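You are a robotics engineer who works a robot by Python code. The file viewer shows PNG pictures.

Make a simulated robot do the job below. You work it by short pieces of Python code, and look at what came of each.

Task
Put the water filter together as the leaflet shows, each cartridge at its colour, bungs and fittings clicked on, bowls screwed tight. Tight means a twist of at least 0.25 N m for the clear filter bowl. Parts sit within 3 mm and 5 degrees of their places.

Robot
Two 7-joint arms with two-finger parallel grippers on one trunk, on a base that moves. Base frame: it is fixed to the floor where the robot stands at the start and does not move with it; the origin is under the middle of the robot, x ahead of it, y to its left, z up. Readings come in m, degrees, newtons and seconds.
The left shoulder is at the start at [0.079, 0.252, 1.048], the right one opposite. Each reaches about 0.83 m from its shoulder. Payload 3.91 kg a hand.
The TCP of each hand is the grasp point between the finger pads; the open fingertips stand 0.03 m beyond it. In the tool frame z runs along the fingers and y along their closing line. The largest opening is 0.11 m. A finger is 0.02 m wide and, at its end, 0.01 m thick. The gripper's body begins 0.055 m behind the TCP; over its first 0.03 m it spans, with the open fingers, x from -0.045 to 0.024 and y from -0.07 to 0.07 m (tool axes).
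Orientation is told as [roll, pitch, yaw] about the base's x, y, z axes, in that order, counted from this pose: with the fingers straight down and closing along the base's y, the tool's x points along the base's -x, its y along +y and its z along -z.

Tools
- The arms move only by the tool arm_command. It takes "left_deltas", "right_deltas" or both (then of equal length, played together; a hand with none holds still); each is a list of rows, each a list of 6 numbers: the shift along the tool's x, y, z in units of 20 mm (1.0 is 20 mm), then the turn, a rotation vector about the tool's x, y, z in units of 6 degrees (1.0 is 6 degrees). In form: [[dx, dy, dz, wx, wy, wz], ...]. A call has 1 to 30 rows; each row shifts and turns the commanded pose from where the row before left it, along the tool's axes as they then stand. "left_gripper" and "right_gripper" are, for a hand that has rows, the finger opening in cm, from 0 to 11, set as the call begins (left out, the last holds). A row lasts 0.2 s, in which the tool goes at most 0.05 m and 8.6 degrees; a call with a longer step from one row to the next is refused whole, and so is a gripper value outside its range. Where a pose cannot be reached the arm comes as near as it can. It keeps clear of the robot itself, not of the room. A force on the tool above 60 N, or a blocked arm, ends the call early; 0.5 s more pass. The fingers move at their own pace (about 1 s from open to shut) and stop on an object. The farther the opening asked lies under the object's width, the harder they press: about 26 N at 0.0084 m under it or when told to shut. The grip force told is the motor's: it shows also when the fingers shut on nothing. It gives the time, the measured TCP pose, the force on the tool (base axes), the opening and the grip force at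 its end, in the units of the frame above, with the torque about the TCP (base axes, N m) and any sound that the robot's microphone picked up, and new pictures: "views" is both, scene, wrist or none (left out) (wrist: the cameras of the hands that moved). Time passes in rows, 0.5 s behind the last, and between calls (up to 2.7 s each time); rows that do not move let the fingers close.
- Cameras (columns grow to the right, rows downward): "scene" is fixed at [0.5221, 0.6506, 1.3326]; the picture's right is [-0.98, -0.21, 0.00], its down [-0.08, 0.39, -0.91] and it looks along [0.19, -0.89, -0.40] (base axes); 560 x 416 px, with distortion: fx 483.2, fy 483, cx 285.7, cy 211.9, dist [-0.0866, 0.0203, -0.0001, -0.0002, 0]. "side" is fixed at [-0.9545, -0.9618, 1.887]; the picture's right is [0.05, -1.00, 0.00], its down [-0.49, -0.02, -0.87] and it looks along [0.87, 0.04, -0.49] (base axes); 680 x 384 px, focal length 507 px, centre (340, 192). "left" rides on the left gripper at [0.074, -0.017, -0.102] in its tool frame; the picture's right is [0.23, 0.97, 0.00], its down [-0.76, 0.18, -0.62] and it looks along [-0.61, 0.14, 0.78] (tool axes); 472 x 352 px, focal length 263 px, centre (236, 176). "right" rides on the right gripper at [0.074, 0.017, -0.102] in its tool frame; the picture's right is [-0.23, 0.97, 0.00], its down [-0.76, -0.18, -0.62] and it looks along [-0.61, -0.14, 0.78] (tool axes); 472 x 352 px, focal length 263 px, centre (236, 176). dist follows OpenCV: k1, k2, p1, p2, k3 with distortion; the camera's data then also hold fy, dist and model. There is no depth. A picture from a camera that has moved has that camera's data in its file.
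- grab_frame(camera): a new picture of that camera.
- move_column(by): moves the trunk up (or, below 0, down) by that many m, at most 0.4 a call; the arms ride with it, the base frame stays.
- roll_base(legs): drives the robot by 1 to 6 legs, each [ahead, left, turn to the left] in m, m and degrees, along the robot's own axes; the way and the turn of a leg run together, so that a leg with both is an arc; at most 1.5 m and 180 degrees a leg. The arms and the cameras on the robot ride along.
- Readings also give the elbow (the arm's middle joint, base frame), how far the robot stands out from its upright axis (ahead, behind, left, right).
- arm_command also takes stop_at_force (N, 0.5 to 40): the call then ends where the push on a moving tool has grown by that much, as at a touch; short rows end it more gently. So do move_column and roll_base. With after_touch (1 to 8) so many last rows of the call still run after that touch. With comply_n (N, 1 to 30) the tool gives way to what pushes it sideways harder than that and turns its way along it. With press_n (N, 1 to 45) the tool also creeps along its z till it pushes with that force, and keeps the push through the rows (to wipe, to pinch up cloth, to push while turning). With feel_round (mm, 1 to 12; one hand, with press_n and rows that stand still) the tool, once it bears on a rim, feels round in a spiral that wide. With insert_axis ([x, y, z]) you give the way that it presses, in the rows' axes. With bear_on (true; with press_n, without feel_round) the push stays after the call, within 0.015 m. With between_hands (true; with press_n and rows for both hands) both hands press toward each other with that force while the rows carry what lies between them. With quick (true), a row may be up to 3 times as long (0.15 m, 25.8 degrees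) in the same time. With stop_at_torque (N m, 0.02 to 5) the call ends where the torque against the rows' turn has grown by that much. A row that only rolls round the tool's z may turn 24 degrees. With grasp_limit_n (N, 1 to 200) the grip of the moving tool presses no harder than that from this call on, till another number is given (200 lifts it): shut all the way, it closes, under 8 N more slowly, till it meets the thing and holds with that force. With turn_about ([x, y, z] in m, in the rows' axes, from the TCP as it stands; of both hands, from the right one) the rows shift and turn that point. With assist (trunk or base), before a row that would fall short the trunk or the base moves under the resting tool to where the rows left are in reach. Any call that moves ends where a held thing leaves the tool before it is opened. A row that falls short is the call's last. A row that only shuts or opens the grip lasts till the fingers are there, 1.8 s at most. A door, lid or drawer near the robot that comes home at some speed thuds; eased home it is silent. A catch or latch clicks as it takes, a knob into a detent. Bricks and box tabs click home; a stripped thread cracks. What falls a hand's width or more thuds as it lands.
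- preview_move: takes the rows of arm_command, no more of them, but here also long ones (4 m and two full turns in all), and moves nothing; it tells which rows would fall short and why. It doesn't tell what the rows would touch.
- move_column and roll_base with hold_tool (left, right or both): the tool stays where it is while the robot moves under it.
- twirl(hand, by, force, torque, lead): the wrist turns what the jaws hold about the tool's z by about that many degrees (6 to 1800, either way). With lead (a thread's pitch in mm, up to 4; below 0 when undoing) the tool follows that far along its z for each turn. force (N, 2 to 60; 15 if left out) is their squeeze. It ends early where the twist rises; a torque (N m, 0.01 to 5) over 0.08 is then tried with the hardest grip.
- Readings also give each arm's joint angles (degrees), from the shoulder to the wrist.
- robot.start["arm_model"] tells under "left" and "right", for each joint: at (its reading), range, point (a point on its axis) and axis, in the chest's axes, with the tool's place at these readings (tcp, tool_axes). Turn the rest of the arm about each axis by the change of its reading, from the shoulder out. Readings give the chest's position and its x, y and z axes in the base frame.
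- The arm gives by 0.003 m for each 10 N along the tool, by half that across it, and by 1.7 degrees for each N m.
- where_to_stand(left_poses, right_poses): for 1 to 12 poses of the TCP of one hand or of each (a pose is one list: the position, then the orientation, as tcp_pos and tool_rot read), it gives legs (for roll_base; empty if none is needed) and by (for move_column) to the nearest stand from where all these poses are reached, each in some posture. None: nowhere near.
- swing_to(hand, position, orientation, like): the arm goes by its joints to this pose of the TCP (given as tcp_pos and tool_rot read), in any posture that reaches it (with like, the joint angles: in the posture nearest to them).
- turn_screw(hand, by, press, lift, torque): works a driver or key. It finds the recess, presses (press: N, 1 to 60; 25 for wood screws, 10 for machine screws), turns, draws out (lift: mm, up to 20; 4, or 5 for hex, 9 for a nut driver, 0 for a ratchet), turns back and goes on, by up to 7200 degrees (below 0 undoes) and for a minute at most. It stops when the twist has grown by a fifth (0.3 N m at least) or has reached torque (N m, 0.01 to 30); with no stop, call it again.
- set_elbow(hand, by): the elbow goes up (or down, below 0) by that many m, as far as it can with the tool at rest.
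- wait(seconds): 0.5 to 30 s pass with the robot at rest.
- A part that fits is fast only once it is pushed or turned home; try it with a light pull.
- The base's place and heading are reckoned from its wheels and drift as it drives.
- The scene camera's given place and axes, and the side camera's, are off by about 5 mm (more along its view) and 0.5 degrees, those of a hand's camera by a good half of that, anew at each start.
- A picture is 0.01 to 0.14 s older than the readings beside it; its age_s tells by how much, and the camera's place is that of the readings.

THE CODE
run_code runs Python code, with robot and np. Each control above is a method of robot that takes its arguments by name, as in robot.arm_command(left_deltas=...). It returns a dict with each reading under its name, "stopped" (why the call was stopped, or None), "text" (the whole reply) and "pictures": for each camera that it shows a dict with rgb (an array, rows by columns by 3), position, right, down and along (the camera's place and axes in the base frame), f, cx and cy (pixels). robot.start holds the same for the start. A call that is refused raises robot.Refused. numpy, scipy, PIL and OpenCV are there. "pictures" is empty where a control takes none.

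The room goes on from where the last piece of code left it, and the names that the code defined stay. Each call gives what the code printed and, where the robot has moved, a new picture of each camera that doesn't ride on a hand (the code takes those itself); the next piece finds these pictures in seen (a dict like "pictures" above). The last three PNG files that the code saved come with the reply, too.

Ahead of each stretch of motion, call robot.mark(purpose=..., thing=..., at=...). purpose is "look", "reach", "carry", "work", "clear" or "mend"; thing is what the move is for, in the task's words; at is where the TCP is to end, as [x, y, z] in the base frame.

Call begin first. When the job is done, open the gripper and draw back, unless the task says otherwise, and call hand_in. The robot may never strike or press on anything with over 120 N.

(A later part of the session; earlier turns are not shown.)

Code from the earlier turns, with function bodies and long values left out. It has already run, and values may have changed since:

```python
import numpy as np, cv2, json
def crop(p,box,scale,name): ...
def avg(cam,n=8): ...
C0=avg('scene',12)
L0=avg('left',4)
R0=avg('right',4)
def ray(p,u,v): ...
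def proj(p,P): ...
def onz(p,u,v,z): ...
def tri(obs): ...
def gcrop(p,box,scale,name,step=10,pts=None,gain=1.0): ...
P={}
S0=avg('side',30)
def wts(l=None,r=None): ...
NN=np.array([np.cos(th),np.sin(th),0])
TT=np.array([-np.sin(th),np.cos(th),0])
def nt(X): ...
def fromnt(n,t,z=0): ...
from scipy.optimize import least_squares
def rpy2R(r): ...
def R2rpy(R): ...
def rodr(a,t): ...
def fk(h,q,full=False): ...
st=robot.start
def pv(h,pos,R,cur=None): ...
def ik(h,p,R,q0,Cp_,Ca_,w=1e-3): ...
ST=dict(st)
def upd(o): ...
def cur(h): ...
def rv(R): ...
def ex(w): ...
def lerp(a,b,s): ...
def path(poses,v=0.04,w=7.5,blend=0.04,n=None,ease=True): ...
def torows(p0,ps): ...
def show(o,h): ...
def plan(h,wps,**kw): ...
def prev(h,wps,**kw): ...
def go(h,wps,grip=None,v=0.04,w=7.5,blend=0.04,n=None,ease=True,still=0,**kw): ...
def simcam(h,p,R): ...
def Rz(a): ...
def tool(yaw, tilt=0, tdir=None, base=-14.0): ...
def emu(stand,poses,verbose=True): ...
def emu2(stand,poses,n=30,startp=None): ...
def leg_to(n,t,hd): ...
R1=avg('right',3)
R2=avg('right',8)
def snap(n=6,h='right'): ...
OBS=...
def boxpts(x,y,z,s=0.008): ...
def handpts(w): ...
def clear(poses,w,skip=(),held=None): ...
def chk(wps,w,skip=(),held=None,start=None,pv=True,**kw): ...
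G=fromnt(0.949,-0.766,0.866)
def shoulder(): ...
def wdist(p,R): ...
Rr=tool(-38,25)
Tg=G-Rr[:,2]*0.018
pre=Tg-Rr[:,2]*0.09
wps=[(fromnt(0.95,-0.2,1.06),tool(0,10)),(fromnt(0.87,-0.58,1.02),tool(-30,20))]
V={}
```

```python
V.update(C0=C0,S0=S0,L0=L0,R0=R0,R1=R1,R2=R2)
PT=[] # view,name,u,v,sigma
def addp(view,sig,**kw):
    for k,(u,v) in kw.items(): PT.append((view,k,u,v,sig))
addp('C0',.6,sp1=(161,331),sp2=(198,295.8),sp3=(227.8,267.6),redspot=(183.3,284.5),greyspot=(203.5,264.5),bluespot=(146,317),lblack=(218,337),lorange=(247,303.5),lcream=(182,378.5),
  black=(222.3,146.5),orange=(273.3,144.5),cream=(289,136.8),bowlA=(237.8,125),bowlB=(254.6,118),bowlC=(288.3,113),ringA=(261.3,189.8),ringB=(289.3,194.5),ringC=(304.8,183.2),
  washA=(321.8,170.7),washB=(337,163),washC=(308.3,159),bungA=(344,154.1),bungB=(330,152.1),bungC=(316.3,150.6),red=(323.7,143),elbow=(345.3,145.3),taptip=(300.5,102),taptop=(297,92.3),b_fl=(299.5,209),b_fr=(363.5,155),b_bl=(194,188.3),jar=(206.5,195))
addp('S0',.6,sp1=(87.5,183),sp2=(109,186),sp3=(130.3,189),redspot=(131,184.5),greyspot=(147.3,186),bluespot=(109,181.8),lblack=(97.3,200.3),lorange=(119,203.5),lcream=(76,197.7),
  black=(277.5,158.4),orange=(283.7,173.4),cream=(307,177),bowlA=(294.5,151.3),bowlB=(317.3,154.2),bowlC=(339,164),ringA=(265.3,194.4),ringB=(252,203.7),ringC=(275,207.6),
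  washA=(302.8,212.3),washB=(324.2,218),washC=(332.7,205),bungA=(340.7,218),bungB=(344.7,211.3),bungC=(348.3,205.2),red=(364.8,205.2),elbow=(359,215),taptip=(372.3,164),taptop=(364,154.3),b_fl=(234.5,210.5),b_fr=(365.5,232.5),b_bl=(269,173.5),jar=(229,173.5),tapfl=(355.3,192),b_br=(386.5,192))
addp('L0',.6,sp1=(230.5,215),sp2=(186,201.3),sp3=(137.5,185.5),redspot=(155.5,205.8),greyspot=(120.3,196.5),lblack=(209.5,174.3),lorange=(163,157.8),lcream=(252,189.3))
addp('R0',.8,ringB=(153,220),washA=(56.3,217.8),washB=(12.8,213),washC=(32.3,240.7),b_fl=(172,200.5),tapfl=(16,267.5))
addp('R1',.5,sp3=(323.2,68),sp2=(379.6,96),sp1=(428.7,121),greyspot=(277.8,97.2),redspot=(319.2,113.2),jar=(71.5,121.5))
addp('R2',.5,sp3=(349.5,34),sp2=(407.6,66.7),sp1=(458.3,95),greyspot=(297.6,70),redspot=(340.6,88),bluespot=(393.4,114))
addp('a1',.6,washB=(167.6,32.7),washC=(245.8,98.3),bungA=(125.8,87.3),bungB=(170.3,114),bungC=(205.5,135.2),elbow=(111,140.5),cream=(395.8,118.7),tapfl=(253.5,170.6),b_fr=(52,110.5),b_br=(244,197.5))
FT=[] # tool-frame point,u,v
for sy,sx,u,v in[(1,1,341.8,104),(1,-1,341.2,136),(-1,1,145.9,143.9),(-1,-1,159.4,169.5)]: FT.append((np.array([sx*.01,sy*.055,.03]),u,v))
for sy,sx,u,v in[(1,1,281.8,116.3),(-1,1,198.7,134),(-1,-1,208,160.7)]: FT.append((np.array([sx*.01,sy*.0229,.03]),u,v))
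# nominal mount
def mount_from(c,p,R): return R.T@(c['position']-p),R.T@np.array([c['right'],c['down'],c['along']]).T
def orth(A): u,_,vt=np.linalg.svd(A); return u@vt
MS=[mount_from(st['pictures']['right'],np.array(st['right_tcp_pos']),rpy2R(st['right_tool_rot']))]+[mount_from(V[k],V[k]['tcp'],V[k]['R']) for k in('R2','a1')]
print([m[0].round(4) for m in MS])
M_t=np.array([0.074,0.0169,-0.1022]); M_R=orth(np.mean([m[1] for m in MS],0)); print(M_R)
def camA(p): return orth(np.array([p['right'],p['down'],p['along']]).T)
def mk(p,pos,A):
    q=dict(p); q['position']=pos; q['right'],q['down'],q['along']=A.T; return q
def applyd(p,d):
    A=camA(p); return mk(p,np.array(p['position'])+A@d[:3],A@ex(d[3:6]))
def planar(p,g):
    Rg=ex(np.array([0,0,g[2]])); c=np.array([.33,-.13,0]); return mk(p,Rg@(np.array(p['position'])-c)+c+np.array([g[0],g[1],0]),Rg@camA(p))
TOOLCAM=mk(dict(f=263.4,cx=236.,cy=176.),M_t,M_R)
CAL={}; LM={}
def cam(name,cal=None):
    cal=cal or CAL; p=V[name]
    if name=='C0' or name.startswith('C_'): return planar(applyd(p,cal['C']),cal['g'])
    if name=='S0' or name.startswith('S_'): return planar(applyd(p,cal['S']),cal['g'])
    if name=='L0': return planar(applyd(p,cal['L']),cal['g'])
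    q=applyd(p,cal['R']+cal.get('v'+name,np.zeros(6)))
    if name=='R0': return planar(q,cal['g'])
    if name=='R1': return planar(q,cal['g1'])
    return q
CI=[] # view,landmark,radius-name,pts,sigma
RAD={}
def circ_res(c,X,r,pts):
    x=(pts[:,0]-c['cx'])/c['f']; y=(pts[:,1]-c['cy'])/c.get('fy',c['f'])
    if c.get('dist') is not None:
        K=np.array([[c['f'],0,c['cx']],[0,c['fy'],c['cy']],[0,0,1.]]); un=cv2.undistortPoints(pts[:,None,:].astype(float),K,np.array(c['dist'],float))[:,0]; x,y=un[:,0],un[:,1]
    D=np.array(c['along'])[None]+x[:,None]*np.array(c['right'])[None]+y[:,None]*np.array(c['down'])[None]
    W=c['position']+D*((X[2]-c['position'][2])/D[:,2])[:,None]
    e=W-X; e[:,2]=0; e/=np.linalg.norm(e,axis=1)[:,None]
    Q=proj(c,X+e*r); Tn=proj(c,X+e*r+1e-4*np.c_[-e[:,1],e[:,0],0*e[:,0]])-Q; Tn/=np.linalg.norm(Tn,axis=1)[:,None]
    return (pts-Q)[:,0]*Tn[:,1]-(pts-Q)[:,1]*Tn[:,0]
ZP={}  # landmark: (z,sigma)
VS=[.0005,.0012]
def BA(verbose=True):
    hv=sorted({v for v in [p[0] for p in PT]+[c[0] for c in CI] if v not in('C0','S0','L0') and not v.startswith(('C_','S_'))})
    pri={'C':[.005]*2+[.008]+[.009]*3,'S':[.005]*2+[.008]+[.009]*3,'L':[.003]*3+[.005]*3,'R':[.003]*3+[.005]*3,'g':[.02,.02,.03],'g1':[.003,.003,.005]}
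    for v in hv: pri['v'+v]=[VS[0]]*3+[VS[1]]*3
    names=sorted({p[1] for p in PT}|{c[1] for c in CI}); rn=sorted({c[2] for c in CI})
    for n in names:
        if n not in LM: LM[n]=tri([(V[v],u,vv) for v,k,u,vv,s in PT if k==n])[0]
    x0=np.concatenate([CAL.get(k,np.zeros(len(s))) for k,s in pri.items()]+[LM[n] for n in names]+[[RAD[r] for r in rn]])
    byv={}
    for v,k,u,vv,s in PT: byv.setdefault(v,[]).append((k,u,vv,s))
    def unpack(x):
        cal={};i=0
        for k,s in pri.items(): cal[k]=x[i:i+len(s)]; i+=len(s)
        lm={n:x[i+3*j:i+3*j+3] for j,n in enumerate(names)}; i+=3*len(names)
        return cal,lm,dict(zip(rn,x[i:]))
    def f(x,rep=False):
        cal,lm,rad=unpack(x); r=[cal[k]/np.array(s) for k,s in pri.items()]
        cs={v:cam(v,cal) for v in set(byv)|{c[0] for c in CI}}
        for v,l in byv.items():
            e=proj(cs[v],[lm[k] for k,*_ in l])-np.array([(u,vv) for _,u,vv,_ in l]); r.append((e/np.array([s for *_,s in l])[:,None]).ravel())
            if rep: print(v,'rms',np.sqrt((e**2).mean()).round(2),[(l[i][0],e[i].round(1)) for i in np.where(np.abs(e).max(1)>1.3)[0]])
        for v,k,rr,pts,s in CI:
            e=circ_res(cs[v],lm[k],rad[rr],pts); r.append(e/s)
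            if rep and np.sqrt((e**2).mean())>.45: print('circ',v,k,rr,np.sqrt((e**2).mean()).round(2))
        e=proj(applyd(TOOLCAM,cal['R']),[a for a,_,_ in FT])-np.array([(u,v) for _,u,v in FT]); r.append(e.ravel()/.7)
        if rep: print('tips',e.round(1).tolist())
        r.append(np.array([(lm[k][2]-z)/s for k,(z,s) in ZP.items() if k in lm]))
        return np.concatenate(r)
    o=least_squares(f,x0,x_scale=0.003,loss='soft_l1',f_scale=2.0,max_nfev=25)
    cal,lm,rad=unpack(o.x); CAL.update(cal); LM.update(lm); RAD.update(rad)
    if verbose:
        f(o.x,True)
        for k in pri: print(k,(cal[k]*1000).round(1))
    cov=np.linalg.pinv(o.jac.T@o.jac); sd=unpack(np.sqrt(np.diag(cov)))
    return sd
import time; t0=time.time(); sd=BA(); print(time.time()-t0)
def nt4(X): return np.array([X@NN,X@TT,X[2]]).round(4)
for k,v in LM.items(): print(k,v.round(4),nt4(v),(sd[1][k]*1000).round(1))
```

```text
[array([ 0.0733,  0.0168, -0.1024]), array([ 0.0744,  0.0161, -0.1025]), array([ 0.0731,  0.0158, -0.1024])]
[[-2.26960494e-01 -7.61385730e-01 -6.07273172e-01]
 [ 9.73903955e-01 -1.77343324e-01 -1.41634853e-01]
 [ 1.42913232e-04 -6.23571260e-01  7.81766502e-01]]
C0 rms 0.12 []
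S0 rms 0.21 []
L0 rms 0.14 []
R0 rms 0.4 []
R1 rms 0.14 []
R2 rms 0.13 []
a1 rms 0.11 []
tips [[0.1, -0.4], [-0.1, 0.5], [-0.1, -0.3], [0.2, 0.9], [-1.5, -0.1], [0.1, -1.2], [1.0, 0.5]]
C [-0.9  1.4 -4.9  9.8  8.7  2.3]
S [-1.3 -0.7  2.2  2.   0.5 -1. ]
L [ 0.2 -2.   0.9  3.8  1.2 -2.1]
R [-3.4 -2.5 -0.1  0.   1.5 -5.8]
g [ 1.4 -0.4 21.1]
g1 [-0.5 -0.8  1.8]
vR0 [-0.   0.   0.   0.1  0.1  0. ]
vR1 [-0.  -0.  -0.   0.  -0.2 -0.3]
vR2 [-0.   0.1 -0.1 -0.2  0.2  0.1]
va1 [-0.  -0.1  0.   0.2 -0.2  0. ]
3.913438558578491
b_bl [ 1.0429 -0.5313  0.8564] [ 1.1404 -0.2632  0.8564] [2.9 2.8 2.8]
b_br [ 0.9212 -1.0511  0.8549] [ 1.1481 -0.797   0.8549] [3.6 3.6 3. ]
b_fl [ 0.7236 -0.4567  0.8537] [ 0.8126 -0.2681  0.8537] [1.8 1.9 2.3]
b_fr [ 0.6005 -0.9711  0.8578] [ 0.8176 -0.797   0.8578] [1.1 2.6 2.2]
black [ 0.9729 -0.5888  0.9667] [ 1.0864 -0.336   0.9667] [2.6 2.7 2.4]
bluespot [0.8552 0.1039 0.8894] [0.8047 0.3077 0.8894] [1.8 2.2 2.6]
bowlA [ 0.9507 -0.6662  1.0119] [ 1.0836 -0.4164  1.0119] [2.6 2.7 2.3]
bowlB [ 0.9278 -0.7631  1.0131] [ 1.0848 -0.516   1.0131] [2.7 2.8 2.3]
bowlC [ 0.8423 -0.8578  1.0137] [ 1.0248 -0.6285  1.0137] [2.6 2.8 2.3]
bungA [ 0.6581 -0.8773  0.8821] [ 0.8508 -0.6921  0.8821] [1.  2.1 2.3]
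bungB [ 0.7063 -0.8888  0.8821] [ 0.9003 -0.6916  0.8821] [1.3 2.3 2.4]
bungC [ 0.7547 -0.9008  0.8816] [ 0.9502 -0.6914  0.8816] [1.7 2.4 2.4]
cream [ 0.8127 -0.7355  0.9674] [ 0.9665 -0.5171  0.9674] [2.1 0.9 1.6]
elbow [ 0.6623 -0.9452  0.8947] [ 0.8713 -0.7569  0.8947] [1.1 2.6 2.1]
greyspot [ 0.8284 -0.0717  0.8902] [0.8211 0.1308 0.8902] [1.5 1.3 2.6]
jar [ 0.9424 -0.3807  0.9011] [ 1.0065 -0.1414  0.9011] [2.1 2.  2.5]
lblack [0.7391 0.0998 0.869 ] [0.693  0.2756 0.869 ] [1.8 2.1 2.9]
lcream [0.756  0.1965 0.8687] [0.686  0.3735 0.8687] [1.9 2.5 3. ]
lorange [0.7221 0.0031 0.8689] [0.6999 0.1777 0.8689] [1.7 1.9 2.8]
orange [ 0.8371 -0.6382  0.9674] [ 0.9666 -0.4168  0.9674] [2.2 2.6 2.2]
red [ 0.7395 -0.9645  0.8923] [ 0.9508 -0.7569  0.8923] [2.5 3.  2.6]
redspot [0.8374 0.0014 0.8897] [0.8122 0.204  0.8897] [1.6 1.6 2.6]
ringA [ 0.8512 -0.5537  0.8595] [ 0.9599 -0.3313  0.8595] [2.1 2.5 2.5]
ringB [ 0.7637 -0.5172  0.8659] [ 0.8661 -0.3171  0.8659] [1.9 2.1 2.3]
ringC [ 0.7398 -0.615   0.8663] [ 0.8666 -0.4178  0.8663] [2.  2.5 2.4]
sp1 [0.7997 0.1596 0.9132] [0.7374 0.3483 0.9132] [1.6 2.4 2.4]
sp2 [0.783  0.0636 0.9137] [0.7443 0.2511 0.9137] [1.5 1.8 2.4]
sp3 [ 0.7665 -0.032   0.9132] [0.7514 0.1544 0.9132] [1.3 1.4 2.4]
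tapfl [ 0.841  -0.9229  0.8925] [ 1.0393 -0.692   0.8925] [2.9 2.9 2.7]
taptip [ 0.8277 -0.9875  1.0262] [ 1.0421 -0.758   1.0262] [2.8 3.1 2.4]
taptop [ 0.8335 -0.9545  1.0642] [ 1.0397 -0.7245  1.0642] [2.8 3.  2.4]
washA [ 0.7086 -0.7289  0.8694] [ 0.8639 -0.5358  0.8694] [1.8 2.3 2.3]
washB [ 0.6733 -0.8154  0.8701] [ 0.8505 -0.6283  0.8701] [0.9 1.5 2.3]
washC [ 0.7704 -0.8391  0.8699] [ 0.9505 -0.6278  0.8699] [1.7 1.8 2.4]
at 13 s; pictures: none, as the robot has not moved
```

```python
def tcp_from_cam(c):
    R=camA(c)@M_R.T; return np.array(c['position'])-R@M_t,R
LOG=[]
CMD={}
def sense(h='right'):
    c=robot.grab_frame(camera=h)['pictures'][h]; return tcp_from_cam(c)
def meas(): return np.array(ST['right_tcp_pos'],float),rpy2R(ST['right_tool_rot'])
def fuse(a,b,s=.5): return lerp(a,b,s)
CMD['right']=fuse(meas(),sense())
def cur(h):
    if h in CMD: return CMD[h]
    return np.array(ST[h+'_tcp_pos'],float),rpy2R(ST[h+'_tool_rot'])
def go(h,wps,grip=None,v=0.04,w=7.5,blend=0.04,n=None,ease=True,still=0,pre=0,resync=None,**kw):
    rows=[[0.]*6]*pre+plan(h,wps,v=v,w=w,blend=blend,n=n,ease=ease)+[[0.]*6]*still
    assert len(rows)<=30,len(rows)
    if grip is not None: kw[h+'_gripper']=grip
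    o=upd(robot.arm_command(**{h+'_deltas':rows},**kw)); show(o,h)
    if h=='right':
        tgt=(np.array(wps[-1][0],float),wps[-1][1]); m=meas(); c=sense()
        print('  rows',len(rows),'read-cmd',(nt4(m[0]-tgt[0])*1000).round(1),np.degrees(rv(m[1]@tgt[1].T)).round(2),'cam-cmd',(nt4(c[0]-tgt[0])*1000).round(1),np.degrees(rv(c[1]@tgt[1].T)).round(2),'nt',nt4(fuse(m,c)[0]))
        LOG.append((tgt,m,c))
        if resync is None: resync=bool(o['stopped']) or 'press_n' in kw
        CMD[h]=fuse(m,c) if resync else tgt
    return o
def setobs():
    for k,r,dz in[('black',.025,.001),('orange',.025,.001),('cream',.025,.001),('bowlA',.041,0),('bowlB',.041,0),('bowlC',.041,0),('bungA',.015,.001),('bungB',.015,.001),('bungC',.015,.001),('red',.012,.001),('elbow',.012,.001),('jar',.035,.002)]:
        if k in OBS: a=nt4(LM[k]); OBS[k]=(a[0],a[1],r,a[2]+dz)
setobs()
OBS.update(tap=(1.039,-0.692,.012,1.069),tap2=(1.04,-0.725,.012,1.069),tap3=(1.042,-0.758,.008,1.06),potato=(0.76,-0.897,.045,.905),garlic=(1.0,-0.92,.06,.935),s1=(0.7374,0.3483,.033,.915),s2=(0.7443,0.2511,.033,.915),s3=(0.7514,0.1544,.033,.915))
ZB=0.855
_clear=clear
def clear(poses,w,skip=(),held=None):
    hp=handpts(w); res={}
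    if held is not None: hp['held']=held
    for p,R in poses:
        for k,pts in hp.items():
            W=p+pts@R.T; n_=W@NN; t_=W@TT; z_=W[:,2]
            for name,(n,t,r,zt) in OBS.items():
                if name in skip: continue
                dr=np.hypot(n_-n,t_-t)-r; dz=z_-zt
                d=np.where((dr<0)&(dz<0),np.maximum(dr,dz),np.hypot(np.maximum(dr,0),np.maximum(dz,0))).min()
                res[(k,name)]=min(res.get((k,name),9),d)
            res[(k,'wall')]=min(res.get((k,'wall'),9),(1.15-n_).min())
            res[(k,'board')]=min(res.get((k,'board'),9),(z_-ZB).min())
    return [(k,round(float(v),4)) for k,v in sorted(res.items(),key=lambda kv:kv[1])[:5]]
print('cmd est',nt4(CMD['right'][0]),nt4(meas()[0]),nt4(sense()[0]))
Rr=tool(-38,25); G=LM['red']-[0,0,.010]; Tg=G-Rr[:,2]*0.018; pre=Tg-Rr[:,2]*0.06
wps=[(pre,Rr)]; chk(wps,0.046)
o=go('right',wps)
V['a2']=snap(); gcrop(V['a2'],(0,0,472,270),3,'a.png',step=20,pts=proj(cam('a2'),[LM[k] for k in LM if LM[k][1]<-.7]))
gcrop(V['a2'],(170,50,320,180),8,'b.png',pts=proj(cam('a2'),[LM['red']]))
```

```text
cmd est [ 0.8723 -0.5816  1.0204] [ 0.8723 -0.5809  1.0202] [ 0.8724 -0.5822  1.0207]
clear [(('body', 'bowlC'), 0.03), (('finger', 'elbow'), 0.0359), (('finger', 'red'), 0.0374), (('finger', 'bungC'), 0.0395), (('body', 'tap'), 0.0452)]
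6 rows: every row is in reach
right t 14.7 pos [0.718, -0.9382, 0.9564] rot [-0.2, -24.9, -51.9] F [0.2, -0.4, -0.2] T [0.04, 0.02, 0.03] w 0.0458 gf 0.1 q [134.5, 130.6, -91.8, 65.2, 65.9, -72.8, 12.9] stopped: None
  >> right joints allow a turn about the tool's z of: [170.0, -180.0]
  rows 6 read-cmd [-1.2 -0.   3.4] [-0.03  0.2   0.02] cam-cmd [ 0.4 -0.1  2.4] [ 0.1   0.2  -0.14] nt [ 0.9244 -0.7367  0.9559]
at 15 s; pictures: scene, side, a.png, b.png
```

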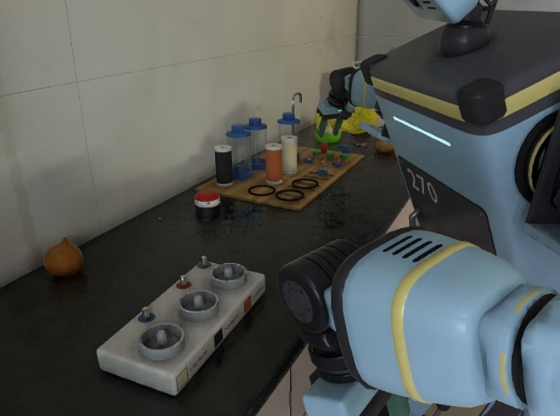

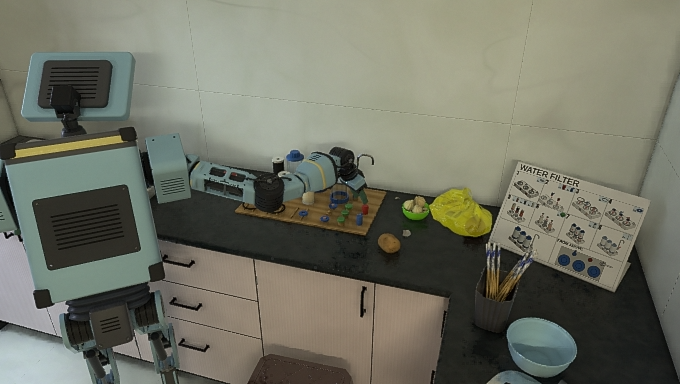

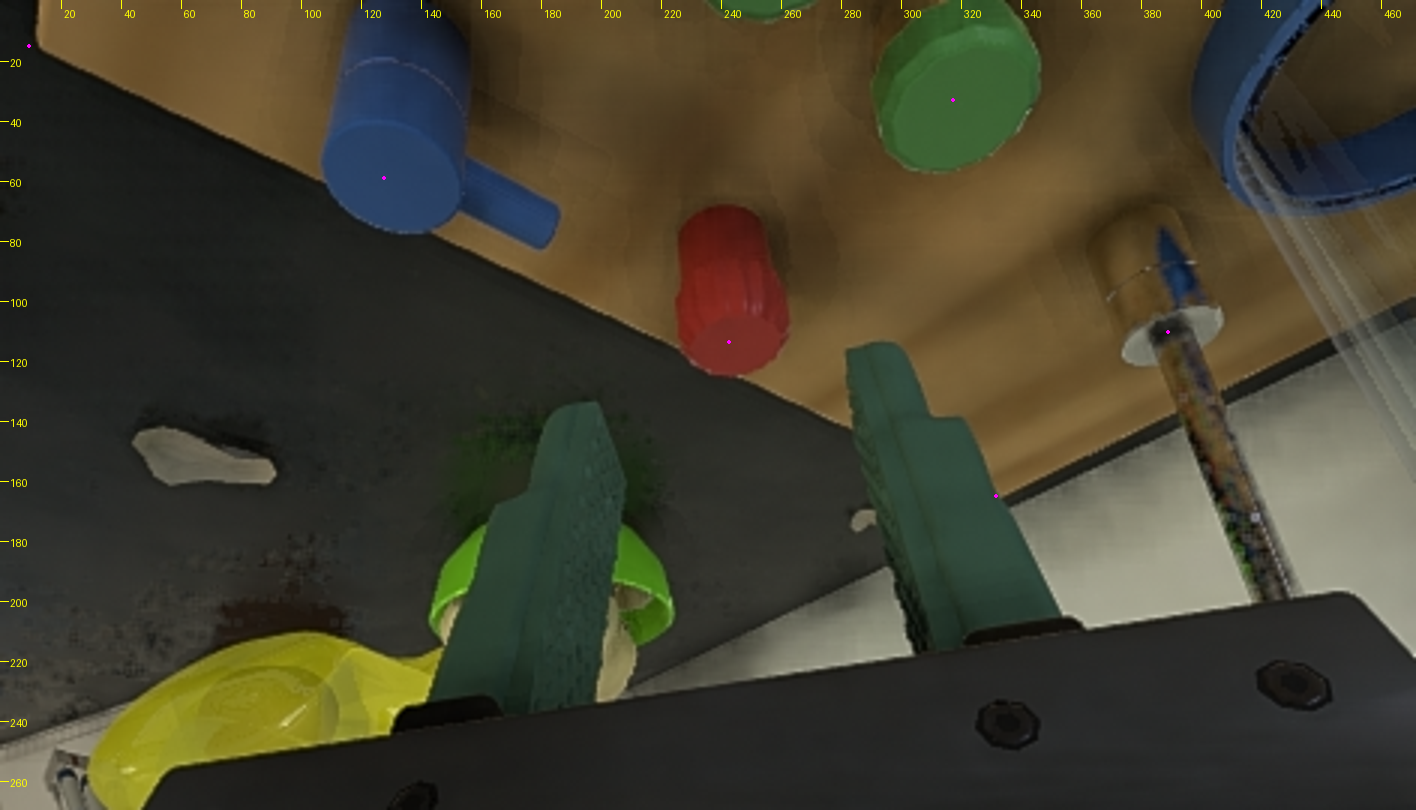

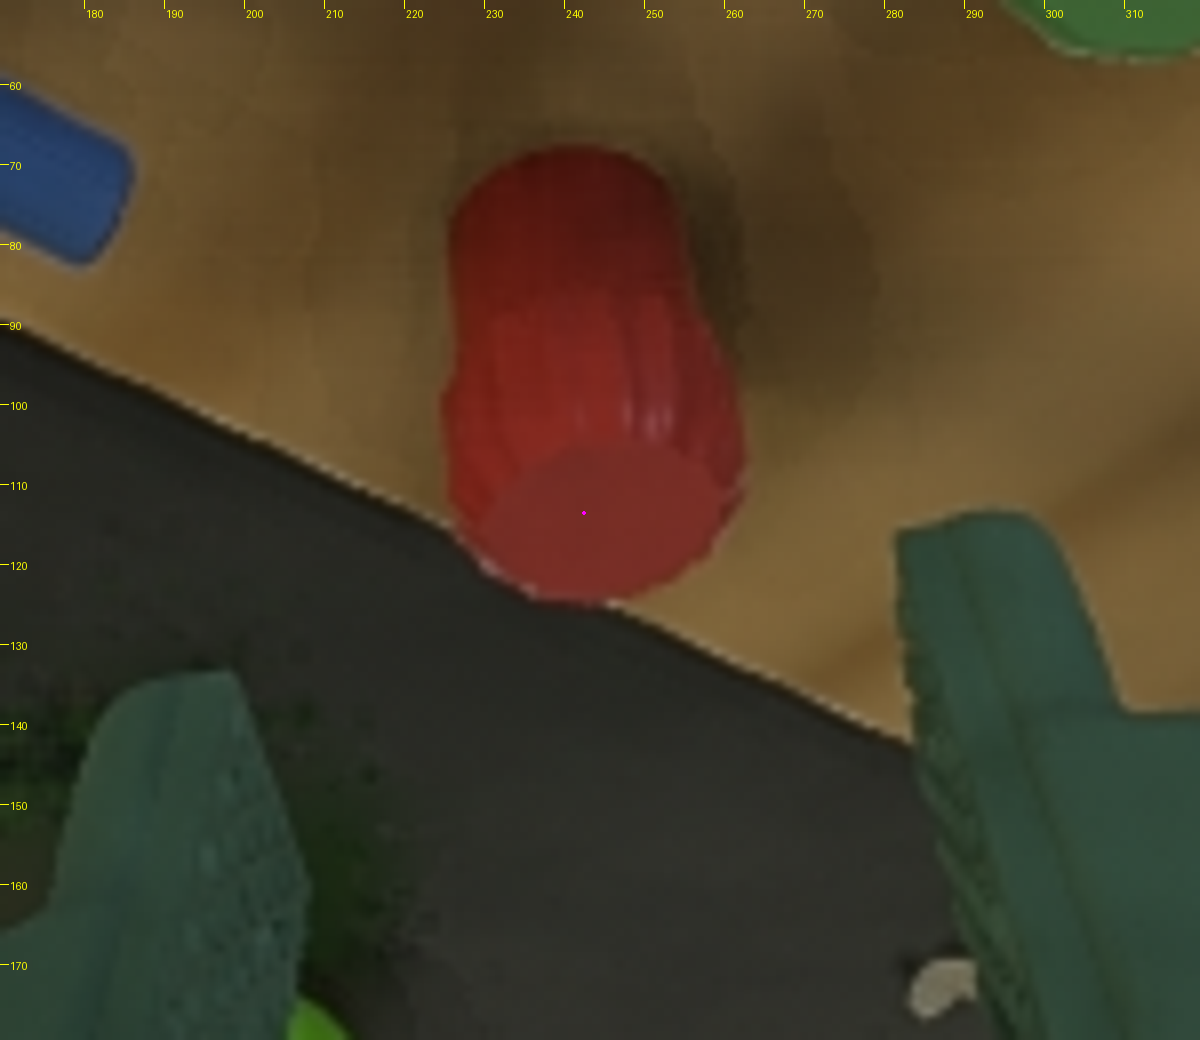

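```python
from scipy.ndimage import map_coordinates, gaussian_filter
def circle(X,r,a=None,R=None):
    a=np.radians(np.arange(0,360,6)) if a is None else np.radians(a)
    e=np.c_[np.cos(a),np.sin(a),0*a]
    return X+r*(e if R is None else e@R.T)
def edges(c,X,r,arc=None,rng=2.5,pol=0,wts=None,step=6,thr=4,mask=None):
    # arc: angles relative to the direction from the circle toward the camera (0 = near side, 180 = far side)
    d=c['position']-X; a0=np.degrees(np.arctan2(d[1],d[0]))
    rel=np.arange(0,360,step) if arc is None else np.concatenate([np.arange(a,b+.1,step) for a,b in (arc if isinstance(arc,list) else [arc])])
    ang=a0+rel; Q=proj(c,circle(X,r,ang)); T=proj(c,circle(X,r,ang+.5))-Q; T/=np.linalg.norm(T,axis=1)[:,None]
    N=np.c_[T[:,1],-T[:,0]]; O=proj(c,circle(X,r*1.02,ang))-Q; N*=np.sign((N*O).sum(1))[:,None]
    im=c['rgb'].astype(float); s=np.arange(-rng-1,rng+1.01,.25); out=[]
    for q,n,t in zip(Q,N,T):
        if not(3<q[0]<im.shape[1]-4 and 3<q[1]<im.shape[0]-4): continue
        if mask is not None and not mask(q): continue
        prof=0
        for k in(-.7,0,.7):
            pp=q+k*t+s[:,None]*n; prof=prof+np.stack([map_coordinates(im[:,:,ch],[pp[:,1],pp[:,0]],order=1,mode='nearest') for ch in range(3)],1)/3
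        g=gaussian_filter(prof,(2.4,0),order=(1,0),mode='nearest')*4
        m=np.linalg.norm(g,axis=1) if (wts is None and pol==0) else (g@np.array(wts if wts is not None else [.577]*3))*(pol or 1)
        m[:4]=m[-4:]=-1e9; i=int(np.argmax(m))
        if m[i]<thr or i<=4 or i>=len(s)-5: continue
        de=(m[i-1]-m[i+1])/(2*(m[i-1]-2*m[i]+m[i+1])); out.append(q+n*(s[i]+de*.25))
    return np.array(out)
def fitc(c,X,r,free='xyr',it=3,**kw):
    X=np.array(X,float); rng=kw.pop('rng',3)
    for k in range(it):
        pts=edges(c,X,r,rng=rng if k==0 else min(rng,1.75),**kw)
        def un(x):
            Y=X.copy(); rr=r; j=0
            for ch in free:
                if ch=='r': rr=x[j]
                else: Y['xyz'.index(ch)]=x[j]
                j+=1
            return Y,rr
        x0=[r if ch=='r' else X['xyz'.index(ch)] for ch in free]
        o=least_squares(lambda x:circ_res(c,*un(x),pts),x0,x_scale=.001,loss='cauchy',f_scale=.4); X,r=un(o.x)
    e=circ_res(c,X,r,pts); keep=np.abs(e)<.8
    return X,r,pts[keep],float(np.sqrt((e[keep]**2).mean())),len(pts)
DRAW={}
def addc(view,name,rname,r0=None,X0=None,sig=.6,free='xyr',**kw):
    c=cam(view); X,r,pts,rms,n=fitc(c,LM[name] if X0 is None else X0,RAD.get(rname,r0) if r0 is None else r0,free=free,**kw)
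    print(view,name,nt4(X),'r',round(r,5),'rms',round(rms,2),len(pts),'/',n)
    LM.setdefault(name,X); RAD.setdefault(rname,r)
    CI[:]=[q for q in CI if not(q[0]==view and q[1]==name and q[2]==rname)]
    CI.append((view,name,rname,pts,sig*max(1,np.sqrt(len(pts)/12)))); DRAW.setdefault(view,[]).append(pts); return X,r
addc('a2','red','red',0.0098,X0=onz(cam('a2'),245,114.5,LM['red'][2]),arc=(110,250))
addc('a2','elbow','elbow',0.011)
addc('a2','bungC','bung',0.013)
addc('a2','tapfl','tapfl',0.011,arc=[(40,140),(220,320)])
for k in('bungA','bungB'): addc('a1',k,'bung',0.013,rng=2)
addc('a1','bungC','bung',0.013,rng=2,mask=lambda q:q[0]>202 or q[1]<130)
addc('a1','elbow','elbow',0.011,rng=2)
addc('a1','cream','cart',0.023,arc=(90,270))
addc('a1','cream','carthole',0.007)
for k in('washB','washC'): addc('a1',k,'wash',0.015,arc=(90,270)); addc('a1',k,'washhole',0.007,pol=1,wts=(-.5,0,1))
gcrop(V['a2'],(95,0,420,135),4.4,'a.png',pts=np.vstack(DRAW['a2']))
gcrop(V['a1'],(90,0,445,160),4,'b.png',pts=np.vstack(DRAW['a1']))
```

```text
a2 red [ 0.9527 -0.7572  0.8923] r 0.01135 rms 0.23 22 / 23
a2 elbow [ 0.8727 -0.7566  0.8947] r 0.01146 rms 0.37 45 / 54
a2 bungC [ 0.9521 -0.6915  0.8816] r 0.01467 rms 0.39 52 / 58
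a2 tapfl [ 1.0421 -0.6923  0.8925] r 0.01145 rms 0.29 34 / 34
a1 bungA [ 0.851  -0.6923  0.8821] r 0.01449 rms 0.24 59 / 60
a1 bungB [ 0.9006 -0.6917  0.8821] r 0.01457 rms 0.19 60 / 60
a1 bungC [ 0.95   -0.692   0.8816] r 0.01472 rms 0.25 36 / 39
a1 elbow [ 0.8712 -0.7573  0.8947] r 0.0116 rms 0.28 57 / 58
a1 cream [ 0.9666 -0.5176  0.9674] r 0.02419 rms 0.12 31 / 31
a1 cream [ 0.9666 -0.5174  0.9674] r 0.00745 rms 0.2 60 / 60
a1 washB [ 0.8509 -0.6288  0.8701] r 0.01678 rms 0.09 31 / 31
a1 washB [ 0.8511 -0.6289  0.8701] r 0.00781 rms 0.15 60 / 60
a1 washC [ 0.9508 -0.628   0.8699] r 0.01689 rms 0.08 31 / 31
a1 washC [ 0.9512 -0.6283  0.8699] r 0.00797 rms 0.17 59 / 60
at 15 s; pictures: a.png, b.png
```

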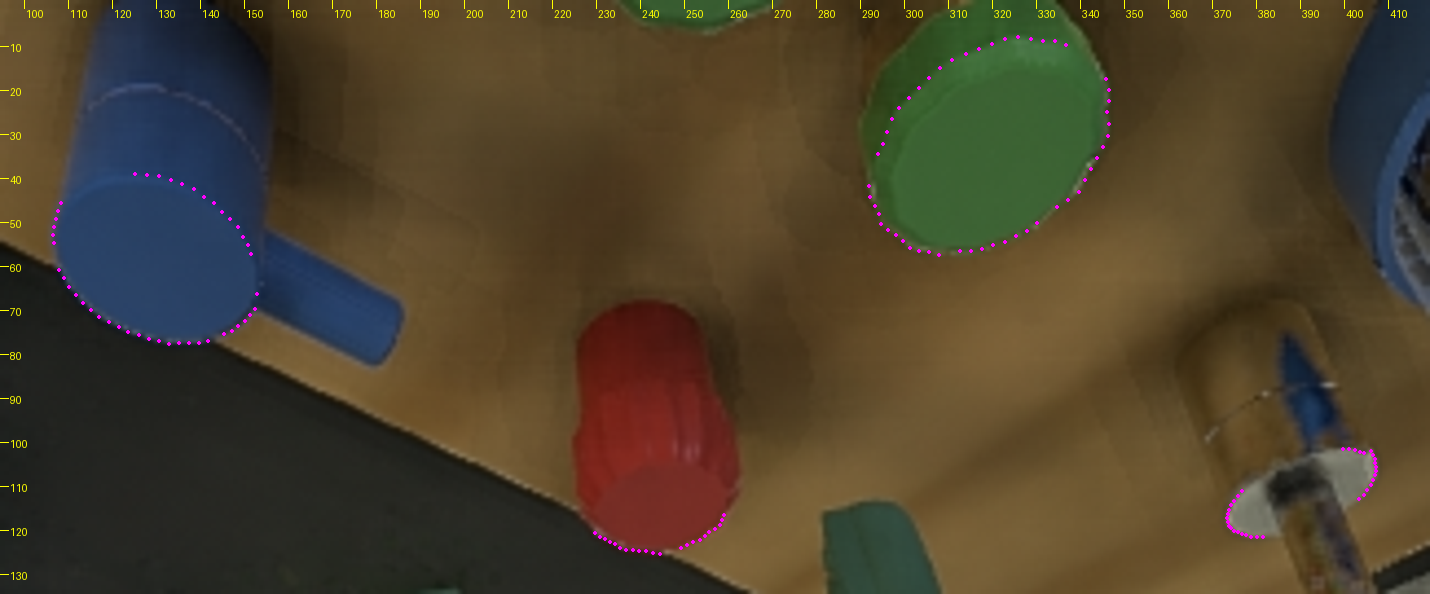

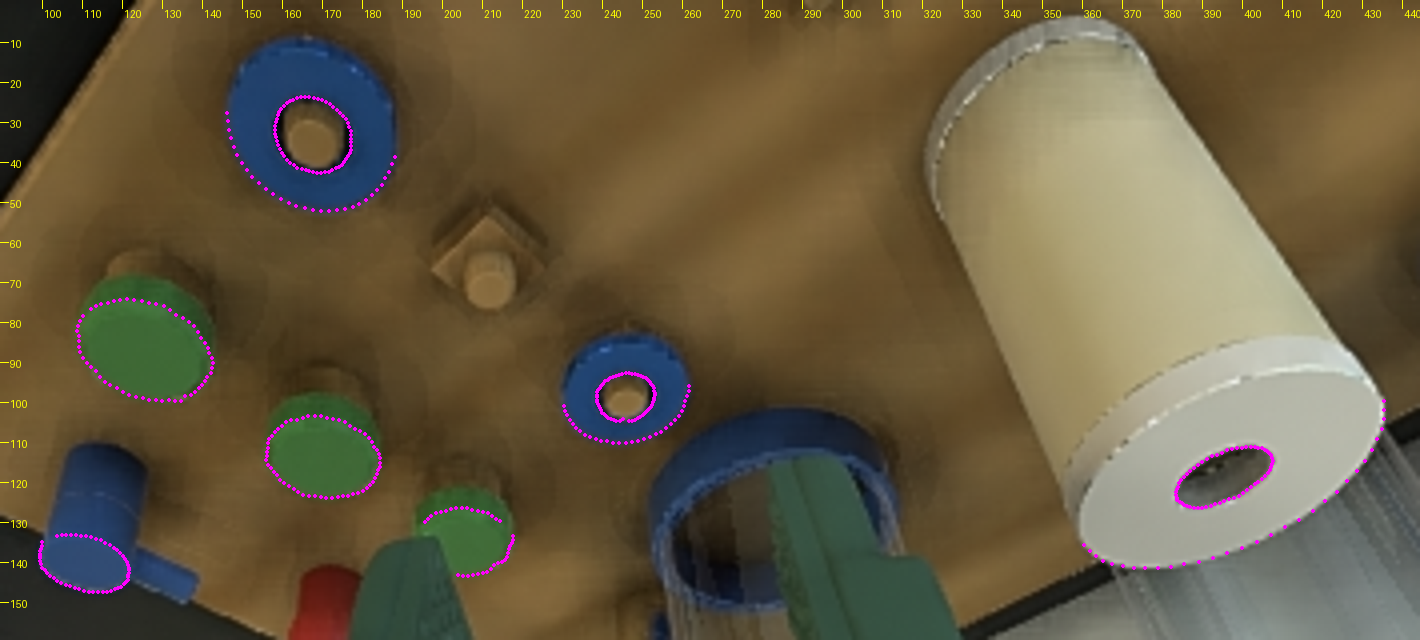

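```python
CI[:]=[q for q in CI if not(q[1]=='red')]
addp('a2',.7,red=(245.3,114.7),b_fr=(11.5,15.5))
sd=BA()
for k in('red','elbow','bungA','bungB','bungC','washB','washC','tapfl','cream','b_fr'): print(k,nt4(LM[k]),(sd[1][k]*1000).round(1))
print(RAD)
c=cam('a2')
X=LM['red'].copy(); X[2]=ZB+.001
for fr in('xyr','zr'):
    Xb,r,pts,rms,n=fitc(c,X,.0105,free=fr,arc=(-80,80),rng=4); print(fr,nt4(Xb),r,rms,len(pts))
X=LM['elbow'].copy(); X[2]=ZB+.001
Xe,r,pts2,rms,n=fitc(cam('a1'),X,.0115,free='zr',arc=(-80,80),rng=4); print('elbow foot',nt4(Xe),r,rms)
gcrop(V['a2'],(100,10,280,135),7,'a.png',pts=np.vstack([pts,proj(c,circle(LM['red'],.011))]),gain=1.5)
```

```text
C0 rms 0.13 []
S0 rms 0.22 []
L0 rms 0.15 []
R0 rms 0.4 []
R1 rms 0.15 []
R2 rms 0.13 []
a1 rms 0.31 []
a2 rms 0.12 []
tips [[0.2, -0.2], [-0.1, 0.6], [-0.1, -0.4], [0.1, 0.8], [-1.4, -0.0], [0.2, -1.3], [1.0, 0.4]]
C [-0.9  1.4 -5.7  9.8  7.7  2.1]
S [-1.3 -0.9  2.4  2.4  0.1 -1.4]
L [ 0.8 -1.5  1.   3.1  2.1 -2.6]
R [-3.8 -2.7 -0.1 -1.1  3.9 -6.6]
g [ 0.8 -1.8 21.5]
g1 [-0.6 -1.   1.5]
vR0 [-0.1  0.  -0.  -0.1 -0.1 -0. ]
vR1 [-0.  -0.  -0.   0.  -0.2 -0.4]
vR2 [-0.1  0.1 -0.1 -0.2  0.1  0.1]
va1 [ 0.4  0.1  0.1 -0.   0.5  0.4]
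va2 [-0.4 -0.2 -0.1  0.2 -0.2 -0.4]
red [ 0.9524 -0.7565  0.8925] [1.4 2.  1.9]
elbow [ 0.8721 -0.7561  0.8955] [0.6 1.3 1.3]
bungA [ 0.852  -0.6924  0.8819] [0.6 1.5 1.7]
bungB [ 0.9016 -0.6915  0.8822] [0.8 1.7 1.8]
bungC [ 0.9513 -0.6916  0.8817] [0.8 0.9 1.1]
washB [ 0.8518 -0.6287  0.8702] [0.7 1.1 1.8]
washC [ 0.9518 -0.6277  0.8703] [1.3 1.3 1.9]
tapfl [ 1.0414 -0.6923  0.8925] [2.  1.2 1.5]
cream [ 0.9672 -0.5169  0.9675] [1.9 0.8 1.4]
b_fr [ 0.8185 -0.7964  0.8585] [0.8 1.5 1.5]
{'red': np.float64(0.011346996683857748), 'elbow': np.float64(0.011393462120969887), 'bung': np.float64(0.01460025683225654), 'tapfl': np.float64(0.01141707429478666), 'cart': np.float64(0.024221440229032574), 'carthole': np.float64(0.007465955998730769), 'wash': np.float64(0.016756620415810202), 'washhole': np.float64(0.007859794325370014)}
xyr [ 0.9539 -0.7584  0.856 ] 0.011407959666740946 0.12826189533049737 27
zr [ 0.9524 -0.7565  0.858 ] 0.010812337879505892 0.2284944561498106 24
elbow foot [ 0.8721 -0.7561  0.8604] 0.010933212110945277 0.12685922568040683
at 15 s; pictures: a.png
```

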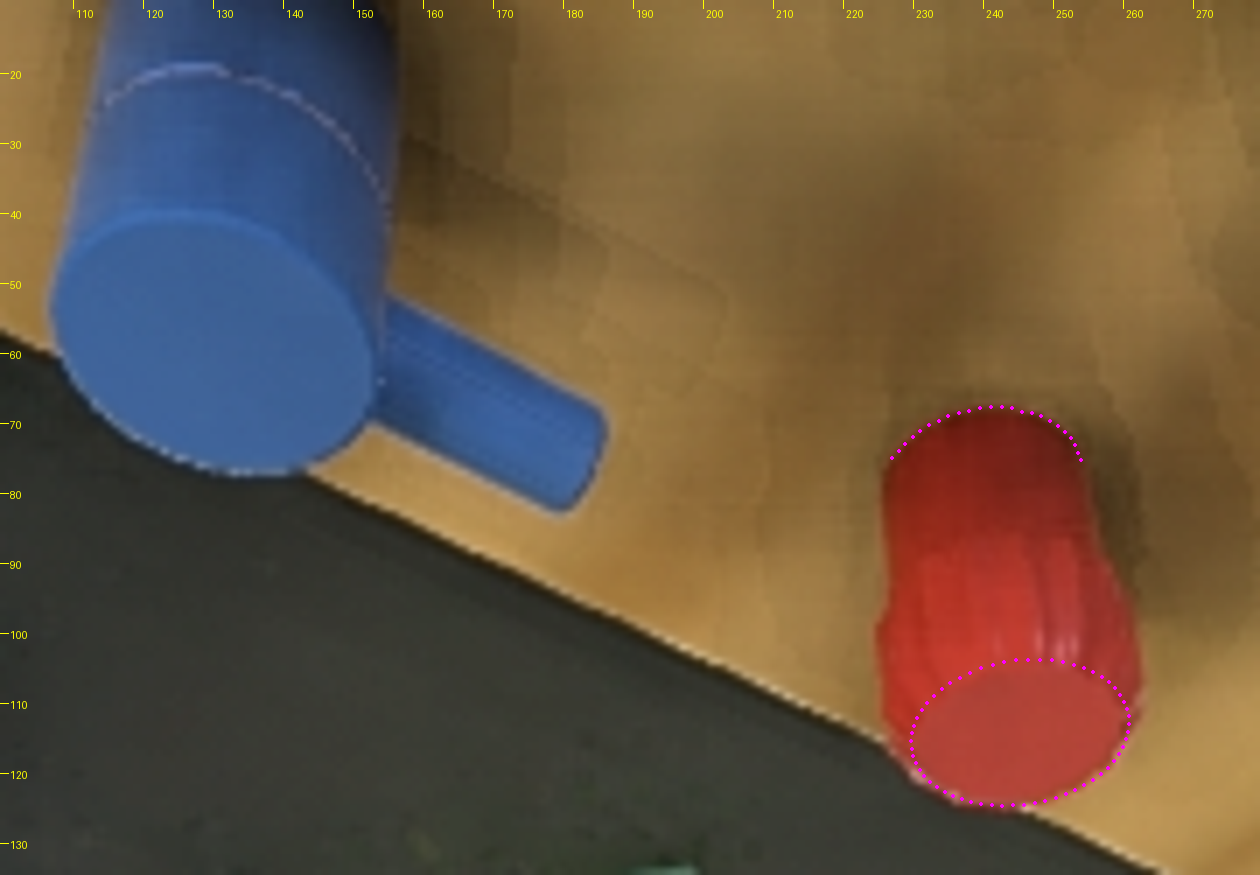

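```python
ZB=0.857
def resync():
    CMD['right']=fuse(meas(),sense()); return CMD['right']
def grip(wcm,h='right',n=1,**kw):
    o=upd(robot.arm_command(**{h+'_deltas':[[0.]*6]*n,h+'_gripper':wcm},**kw)); show(o,h); return o
resync()
G=LM['red']-[0,0,.009]; Tg=G-Rr[:,2]*0.018
wps=[(Tg,Rr)]; chk(wps,0.046,skip=('red',))
o=go('right',wps,v=0.02)
V['a3']=snap(); c=cam('a3')
gcrop(V['a3'],(160,70,330,220),7,'a.png',pts=np.vstack([proj(c,circle(LM['red'],.011)),proj(c,circle(LM['red']-[0,0,.034],.011))]),gain=1.5)
```

```text
clear [(('finger', 'board'), 0.0114), (('finger', 'bungC'), 0.0166), (('body', 'tap'), 0.0268), (('body', 'tap2'), 0.0286), (('body', 'bowlC'), 0.0294)]
3 rows: every row is in reach
right t 16.0 pos [0.7379, -0.9592, 0.8995] rot [0.4, -25.1, -52.2] F [0.1, -0.1, -0.4] T [0.01, -0.02, 0.0] w 0.0458 gf 0.0 q [141.9, 125.2, -101.3, 51.2, 67.0, -64.5, 7.3] stopped: None
  >> right joints allow a turn about the tool's z of: [170.0, -180.0]
  rows 5 read-cmd [ 1.6 -0.4 -0.4] [ 0.14 -0.35 -0.03] cam-cmd [ 1.5 -0.1 -0.7] [ 0.15 -0.35 -0.18] nt [ 0.948  -0.752   0.8993]
at 16 s; pictures: scene, side, a.png
```

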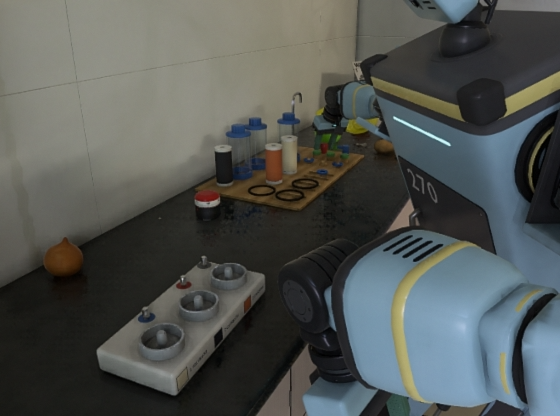

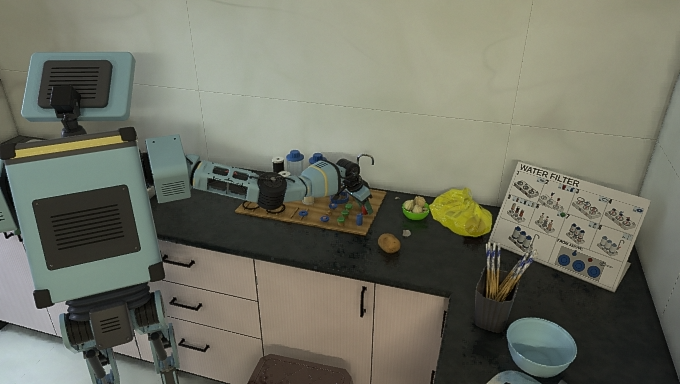

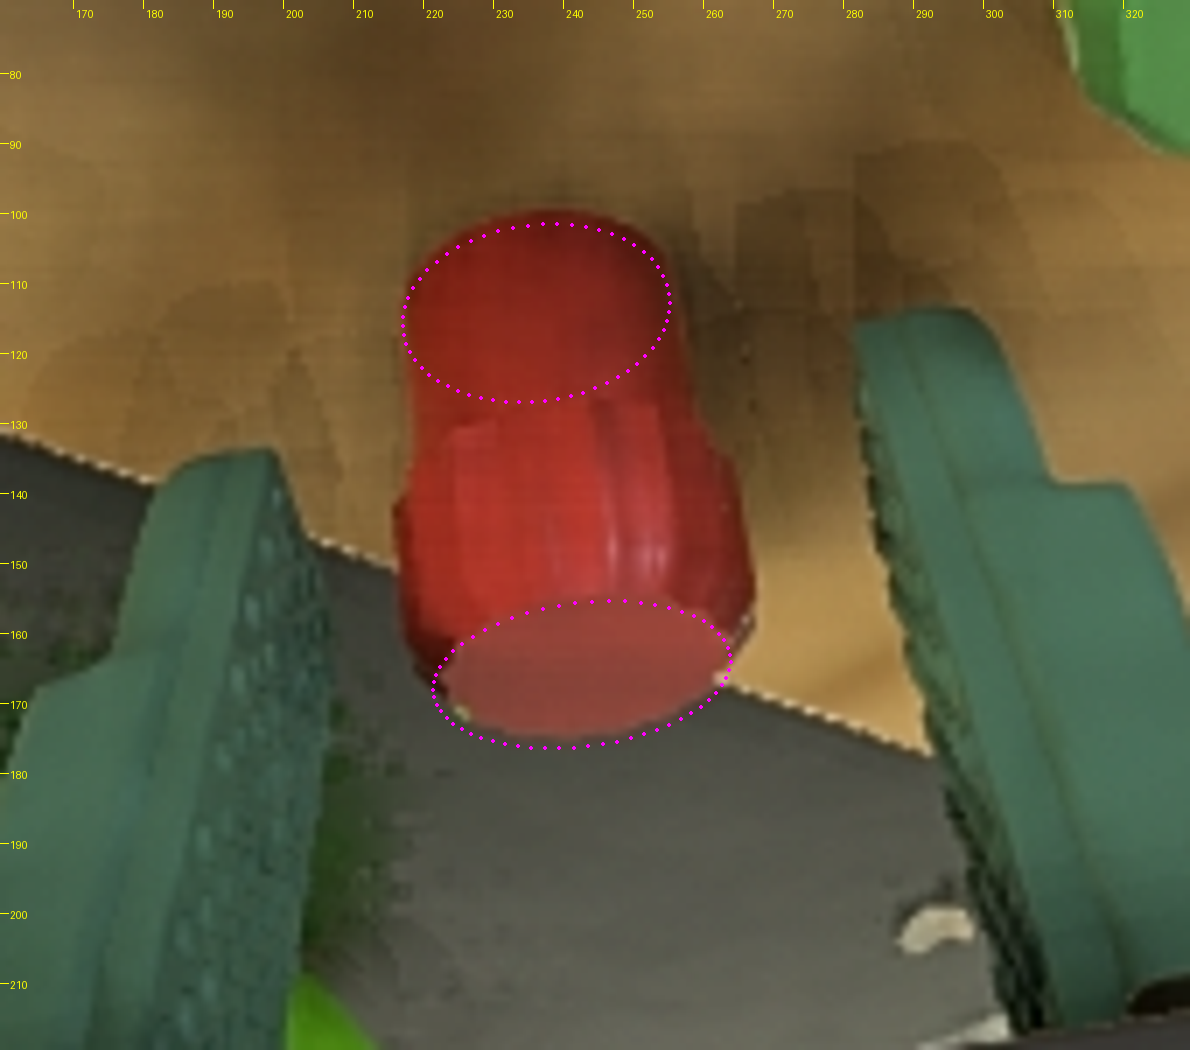

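```python
o=grip(0)
V['a4']=snap(); c=cam('a4')
gcrop(V['a4'],(160,70,330,220),7,'a.png',pts=np.vstack([proj(c,circle(LM['red'],.011)),proj(c,circle(LM['red']-[0,0,.034],.011))]),gain=1.5)
print(nt4(sense()[0]),nt4(meas()[0]))
```

```text
right t 16.8 pos [0.7358, -0.9593, 0.8998] rot [0.4, -25.1, -52.2] F [0.0, -0.1, 0.1] T [0.02, 0.0, 0.04] w 0.0254 gf 26.1 q [141.8, 125.3, -101.3, 51.3, 67.0, -64.6, 7.3] stopped: None
  >> right joints allow a turn about the tool's z of: [170.0, -180.0]
[ 0.9468 -0.7533  0.8998] [ 0.946  -0.7528  0.8998]
at 17 s; pictures: scene, side, a.png
```

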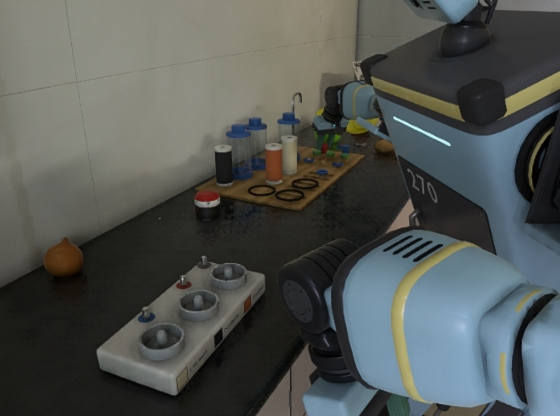

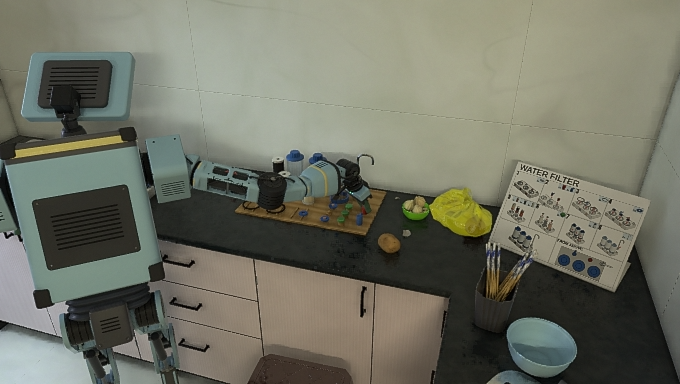

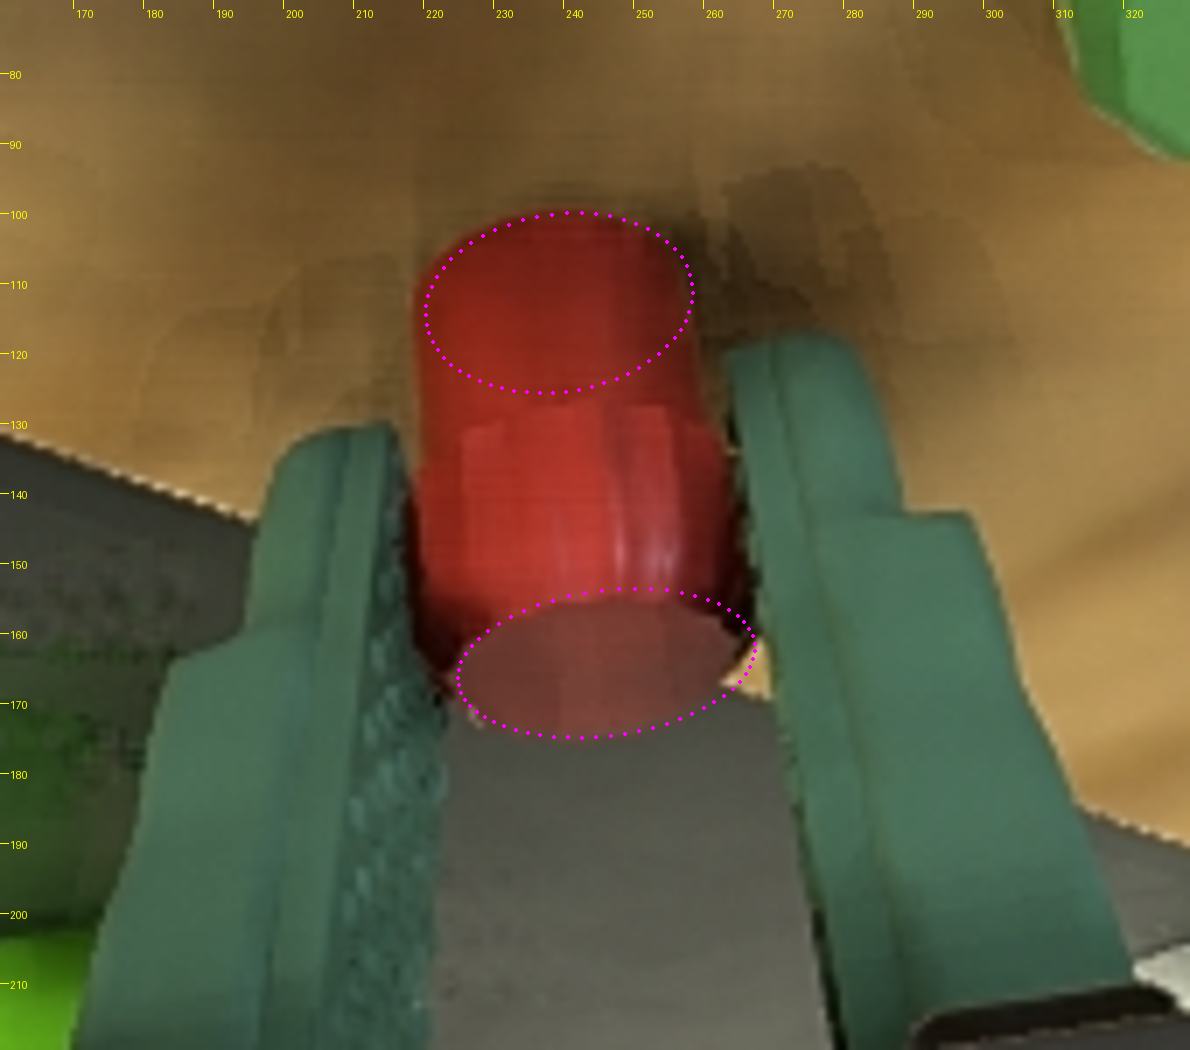

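```python
VS[:]=[.0008,.002]
def held_from(X,pose): return pose[1].T@(X-pose[0])
pg=fuse(tcp_from_cam(V['a3']),tcp_from_cam(V['a4'])); pg=(pg[0],Rr)
Hb=held_from(LM['red']-[0,0,.0345],pg); print('cap foot in tool',Hb.round(4)); Hb[1]=0
CMD['right']=pg
Rm=tool(5,25)
def tcp_for(X,H,R): return X-R@H
above=tcp_for(LM['redspot']+[0,0,.045],Hb,Rm); print(nt4(above))
wps=[(pg[0]+[0,0,.05],Rr),(fromnt(0.89,-0.58,1.02),tool(-30,22)),(fromnt(0.96,-0.2,1.03),tool(-5,20)),(fromnt(0.84,0.15,1.01),tool(5,25)),(above,Rm)]
chk(wps,0.026,skip=('red',),blend=0.12,v=0.045)
```

```text
cap foot in tool [0.0117 0.0001 0.0402]
[0.8055 0.2036 0.9766]
clear [(('body', 'bowlC'), 0.0181), (('finger', 'board'), 0.023), (('body', 'tap'), 0.0261), (('finger', 'cream'), 0.0273), (('body', 'tap2'), 0.0274)]
25 rows: every row is in reach
at 17 s; pictures: scene, side
```

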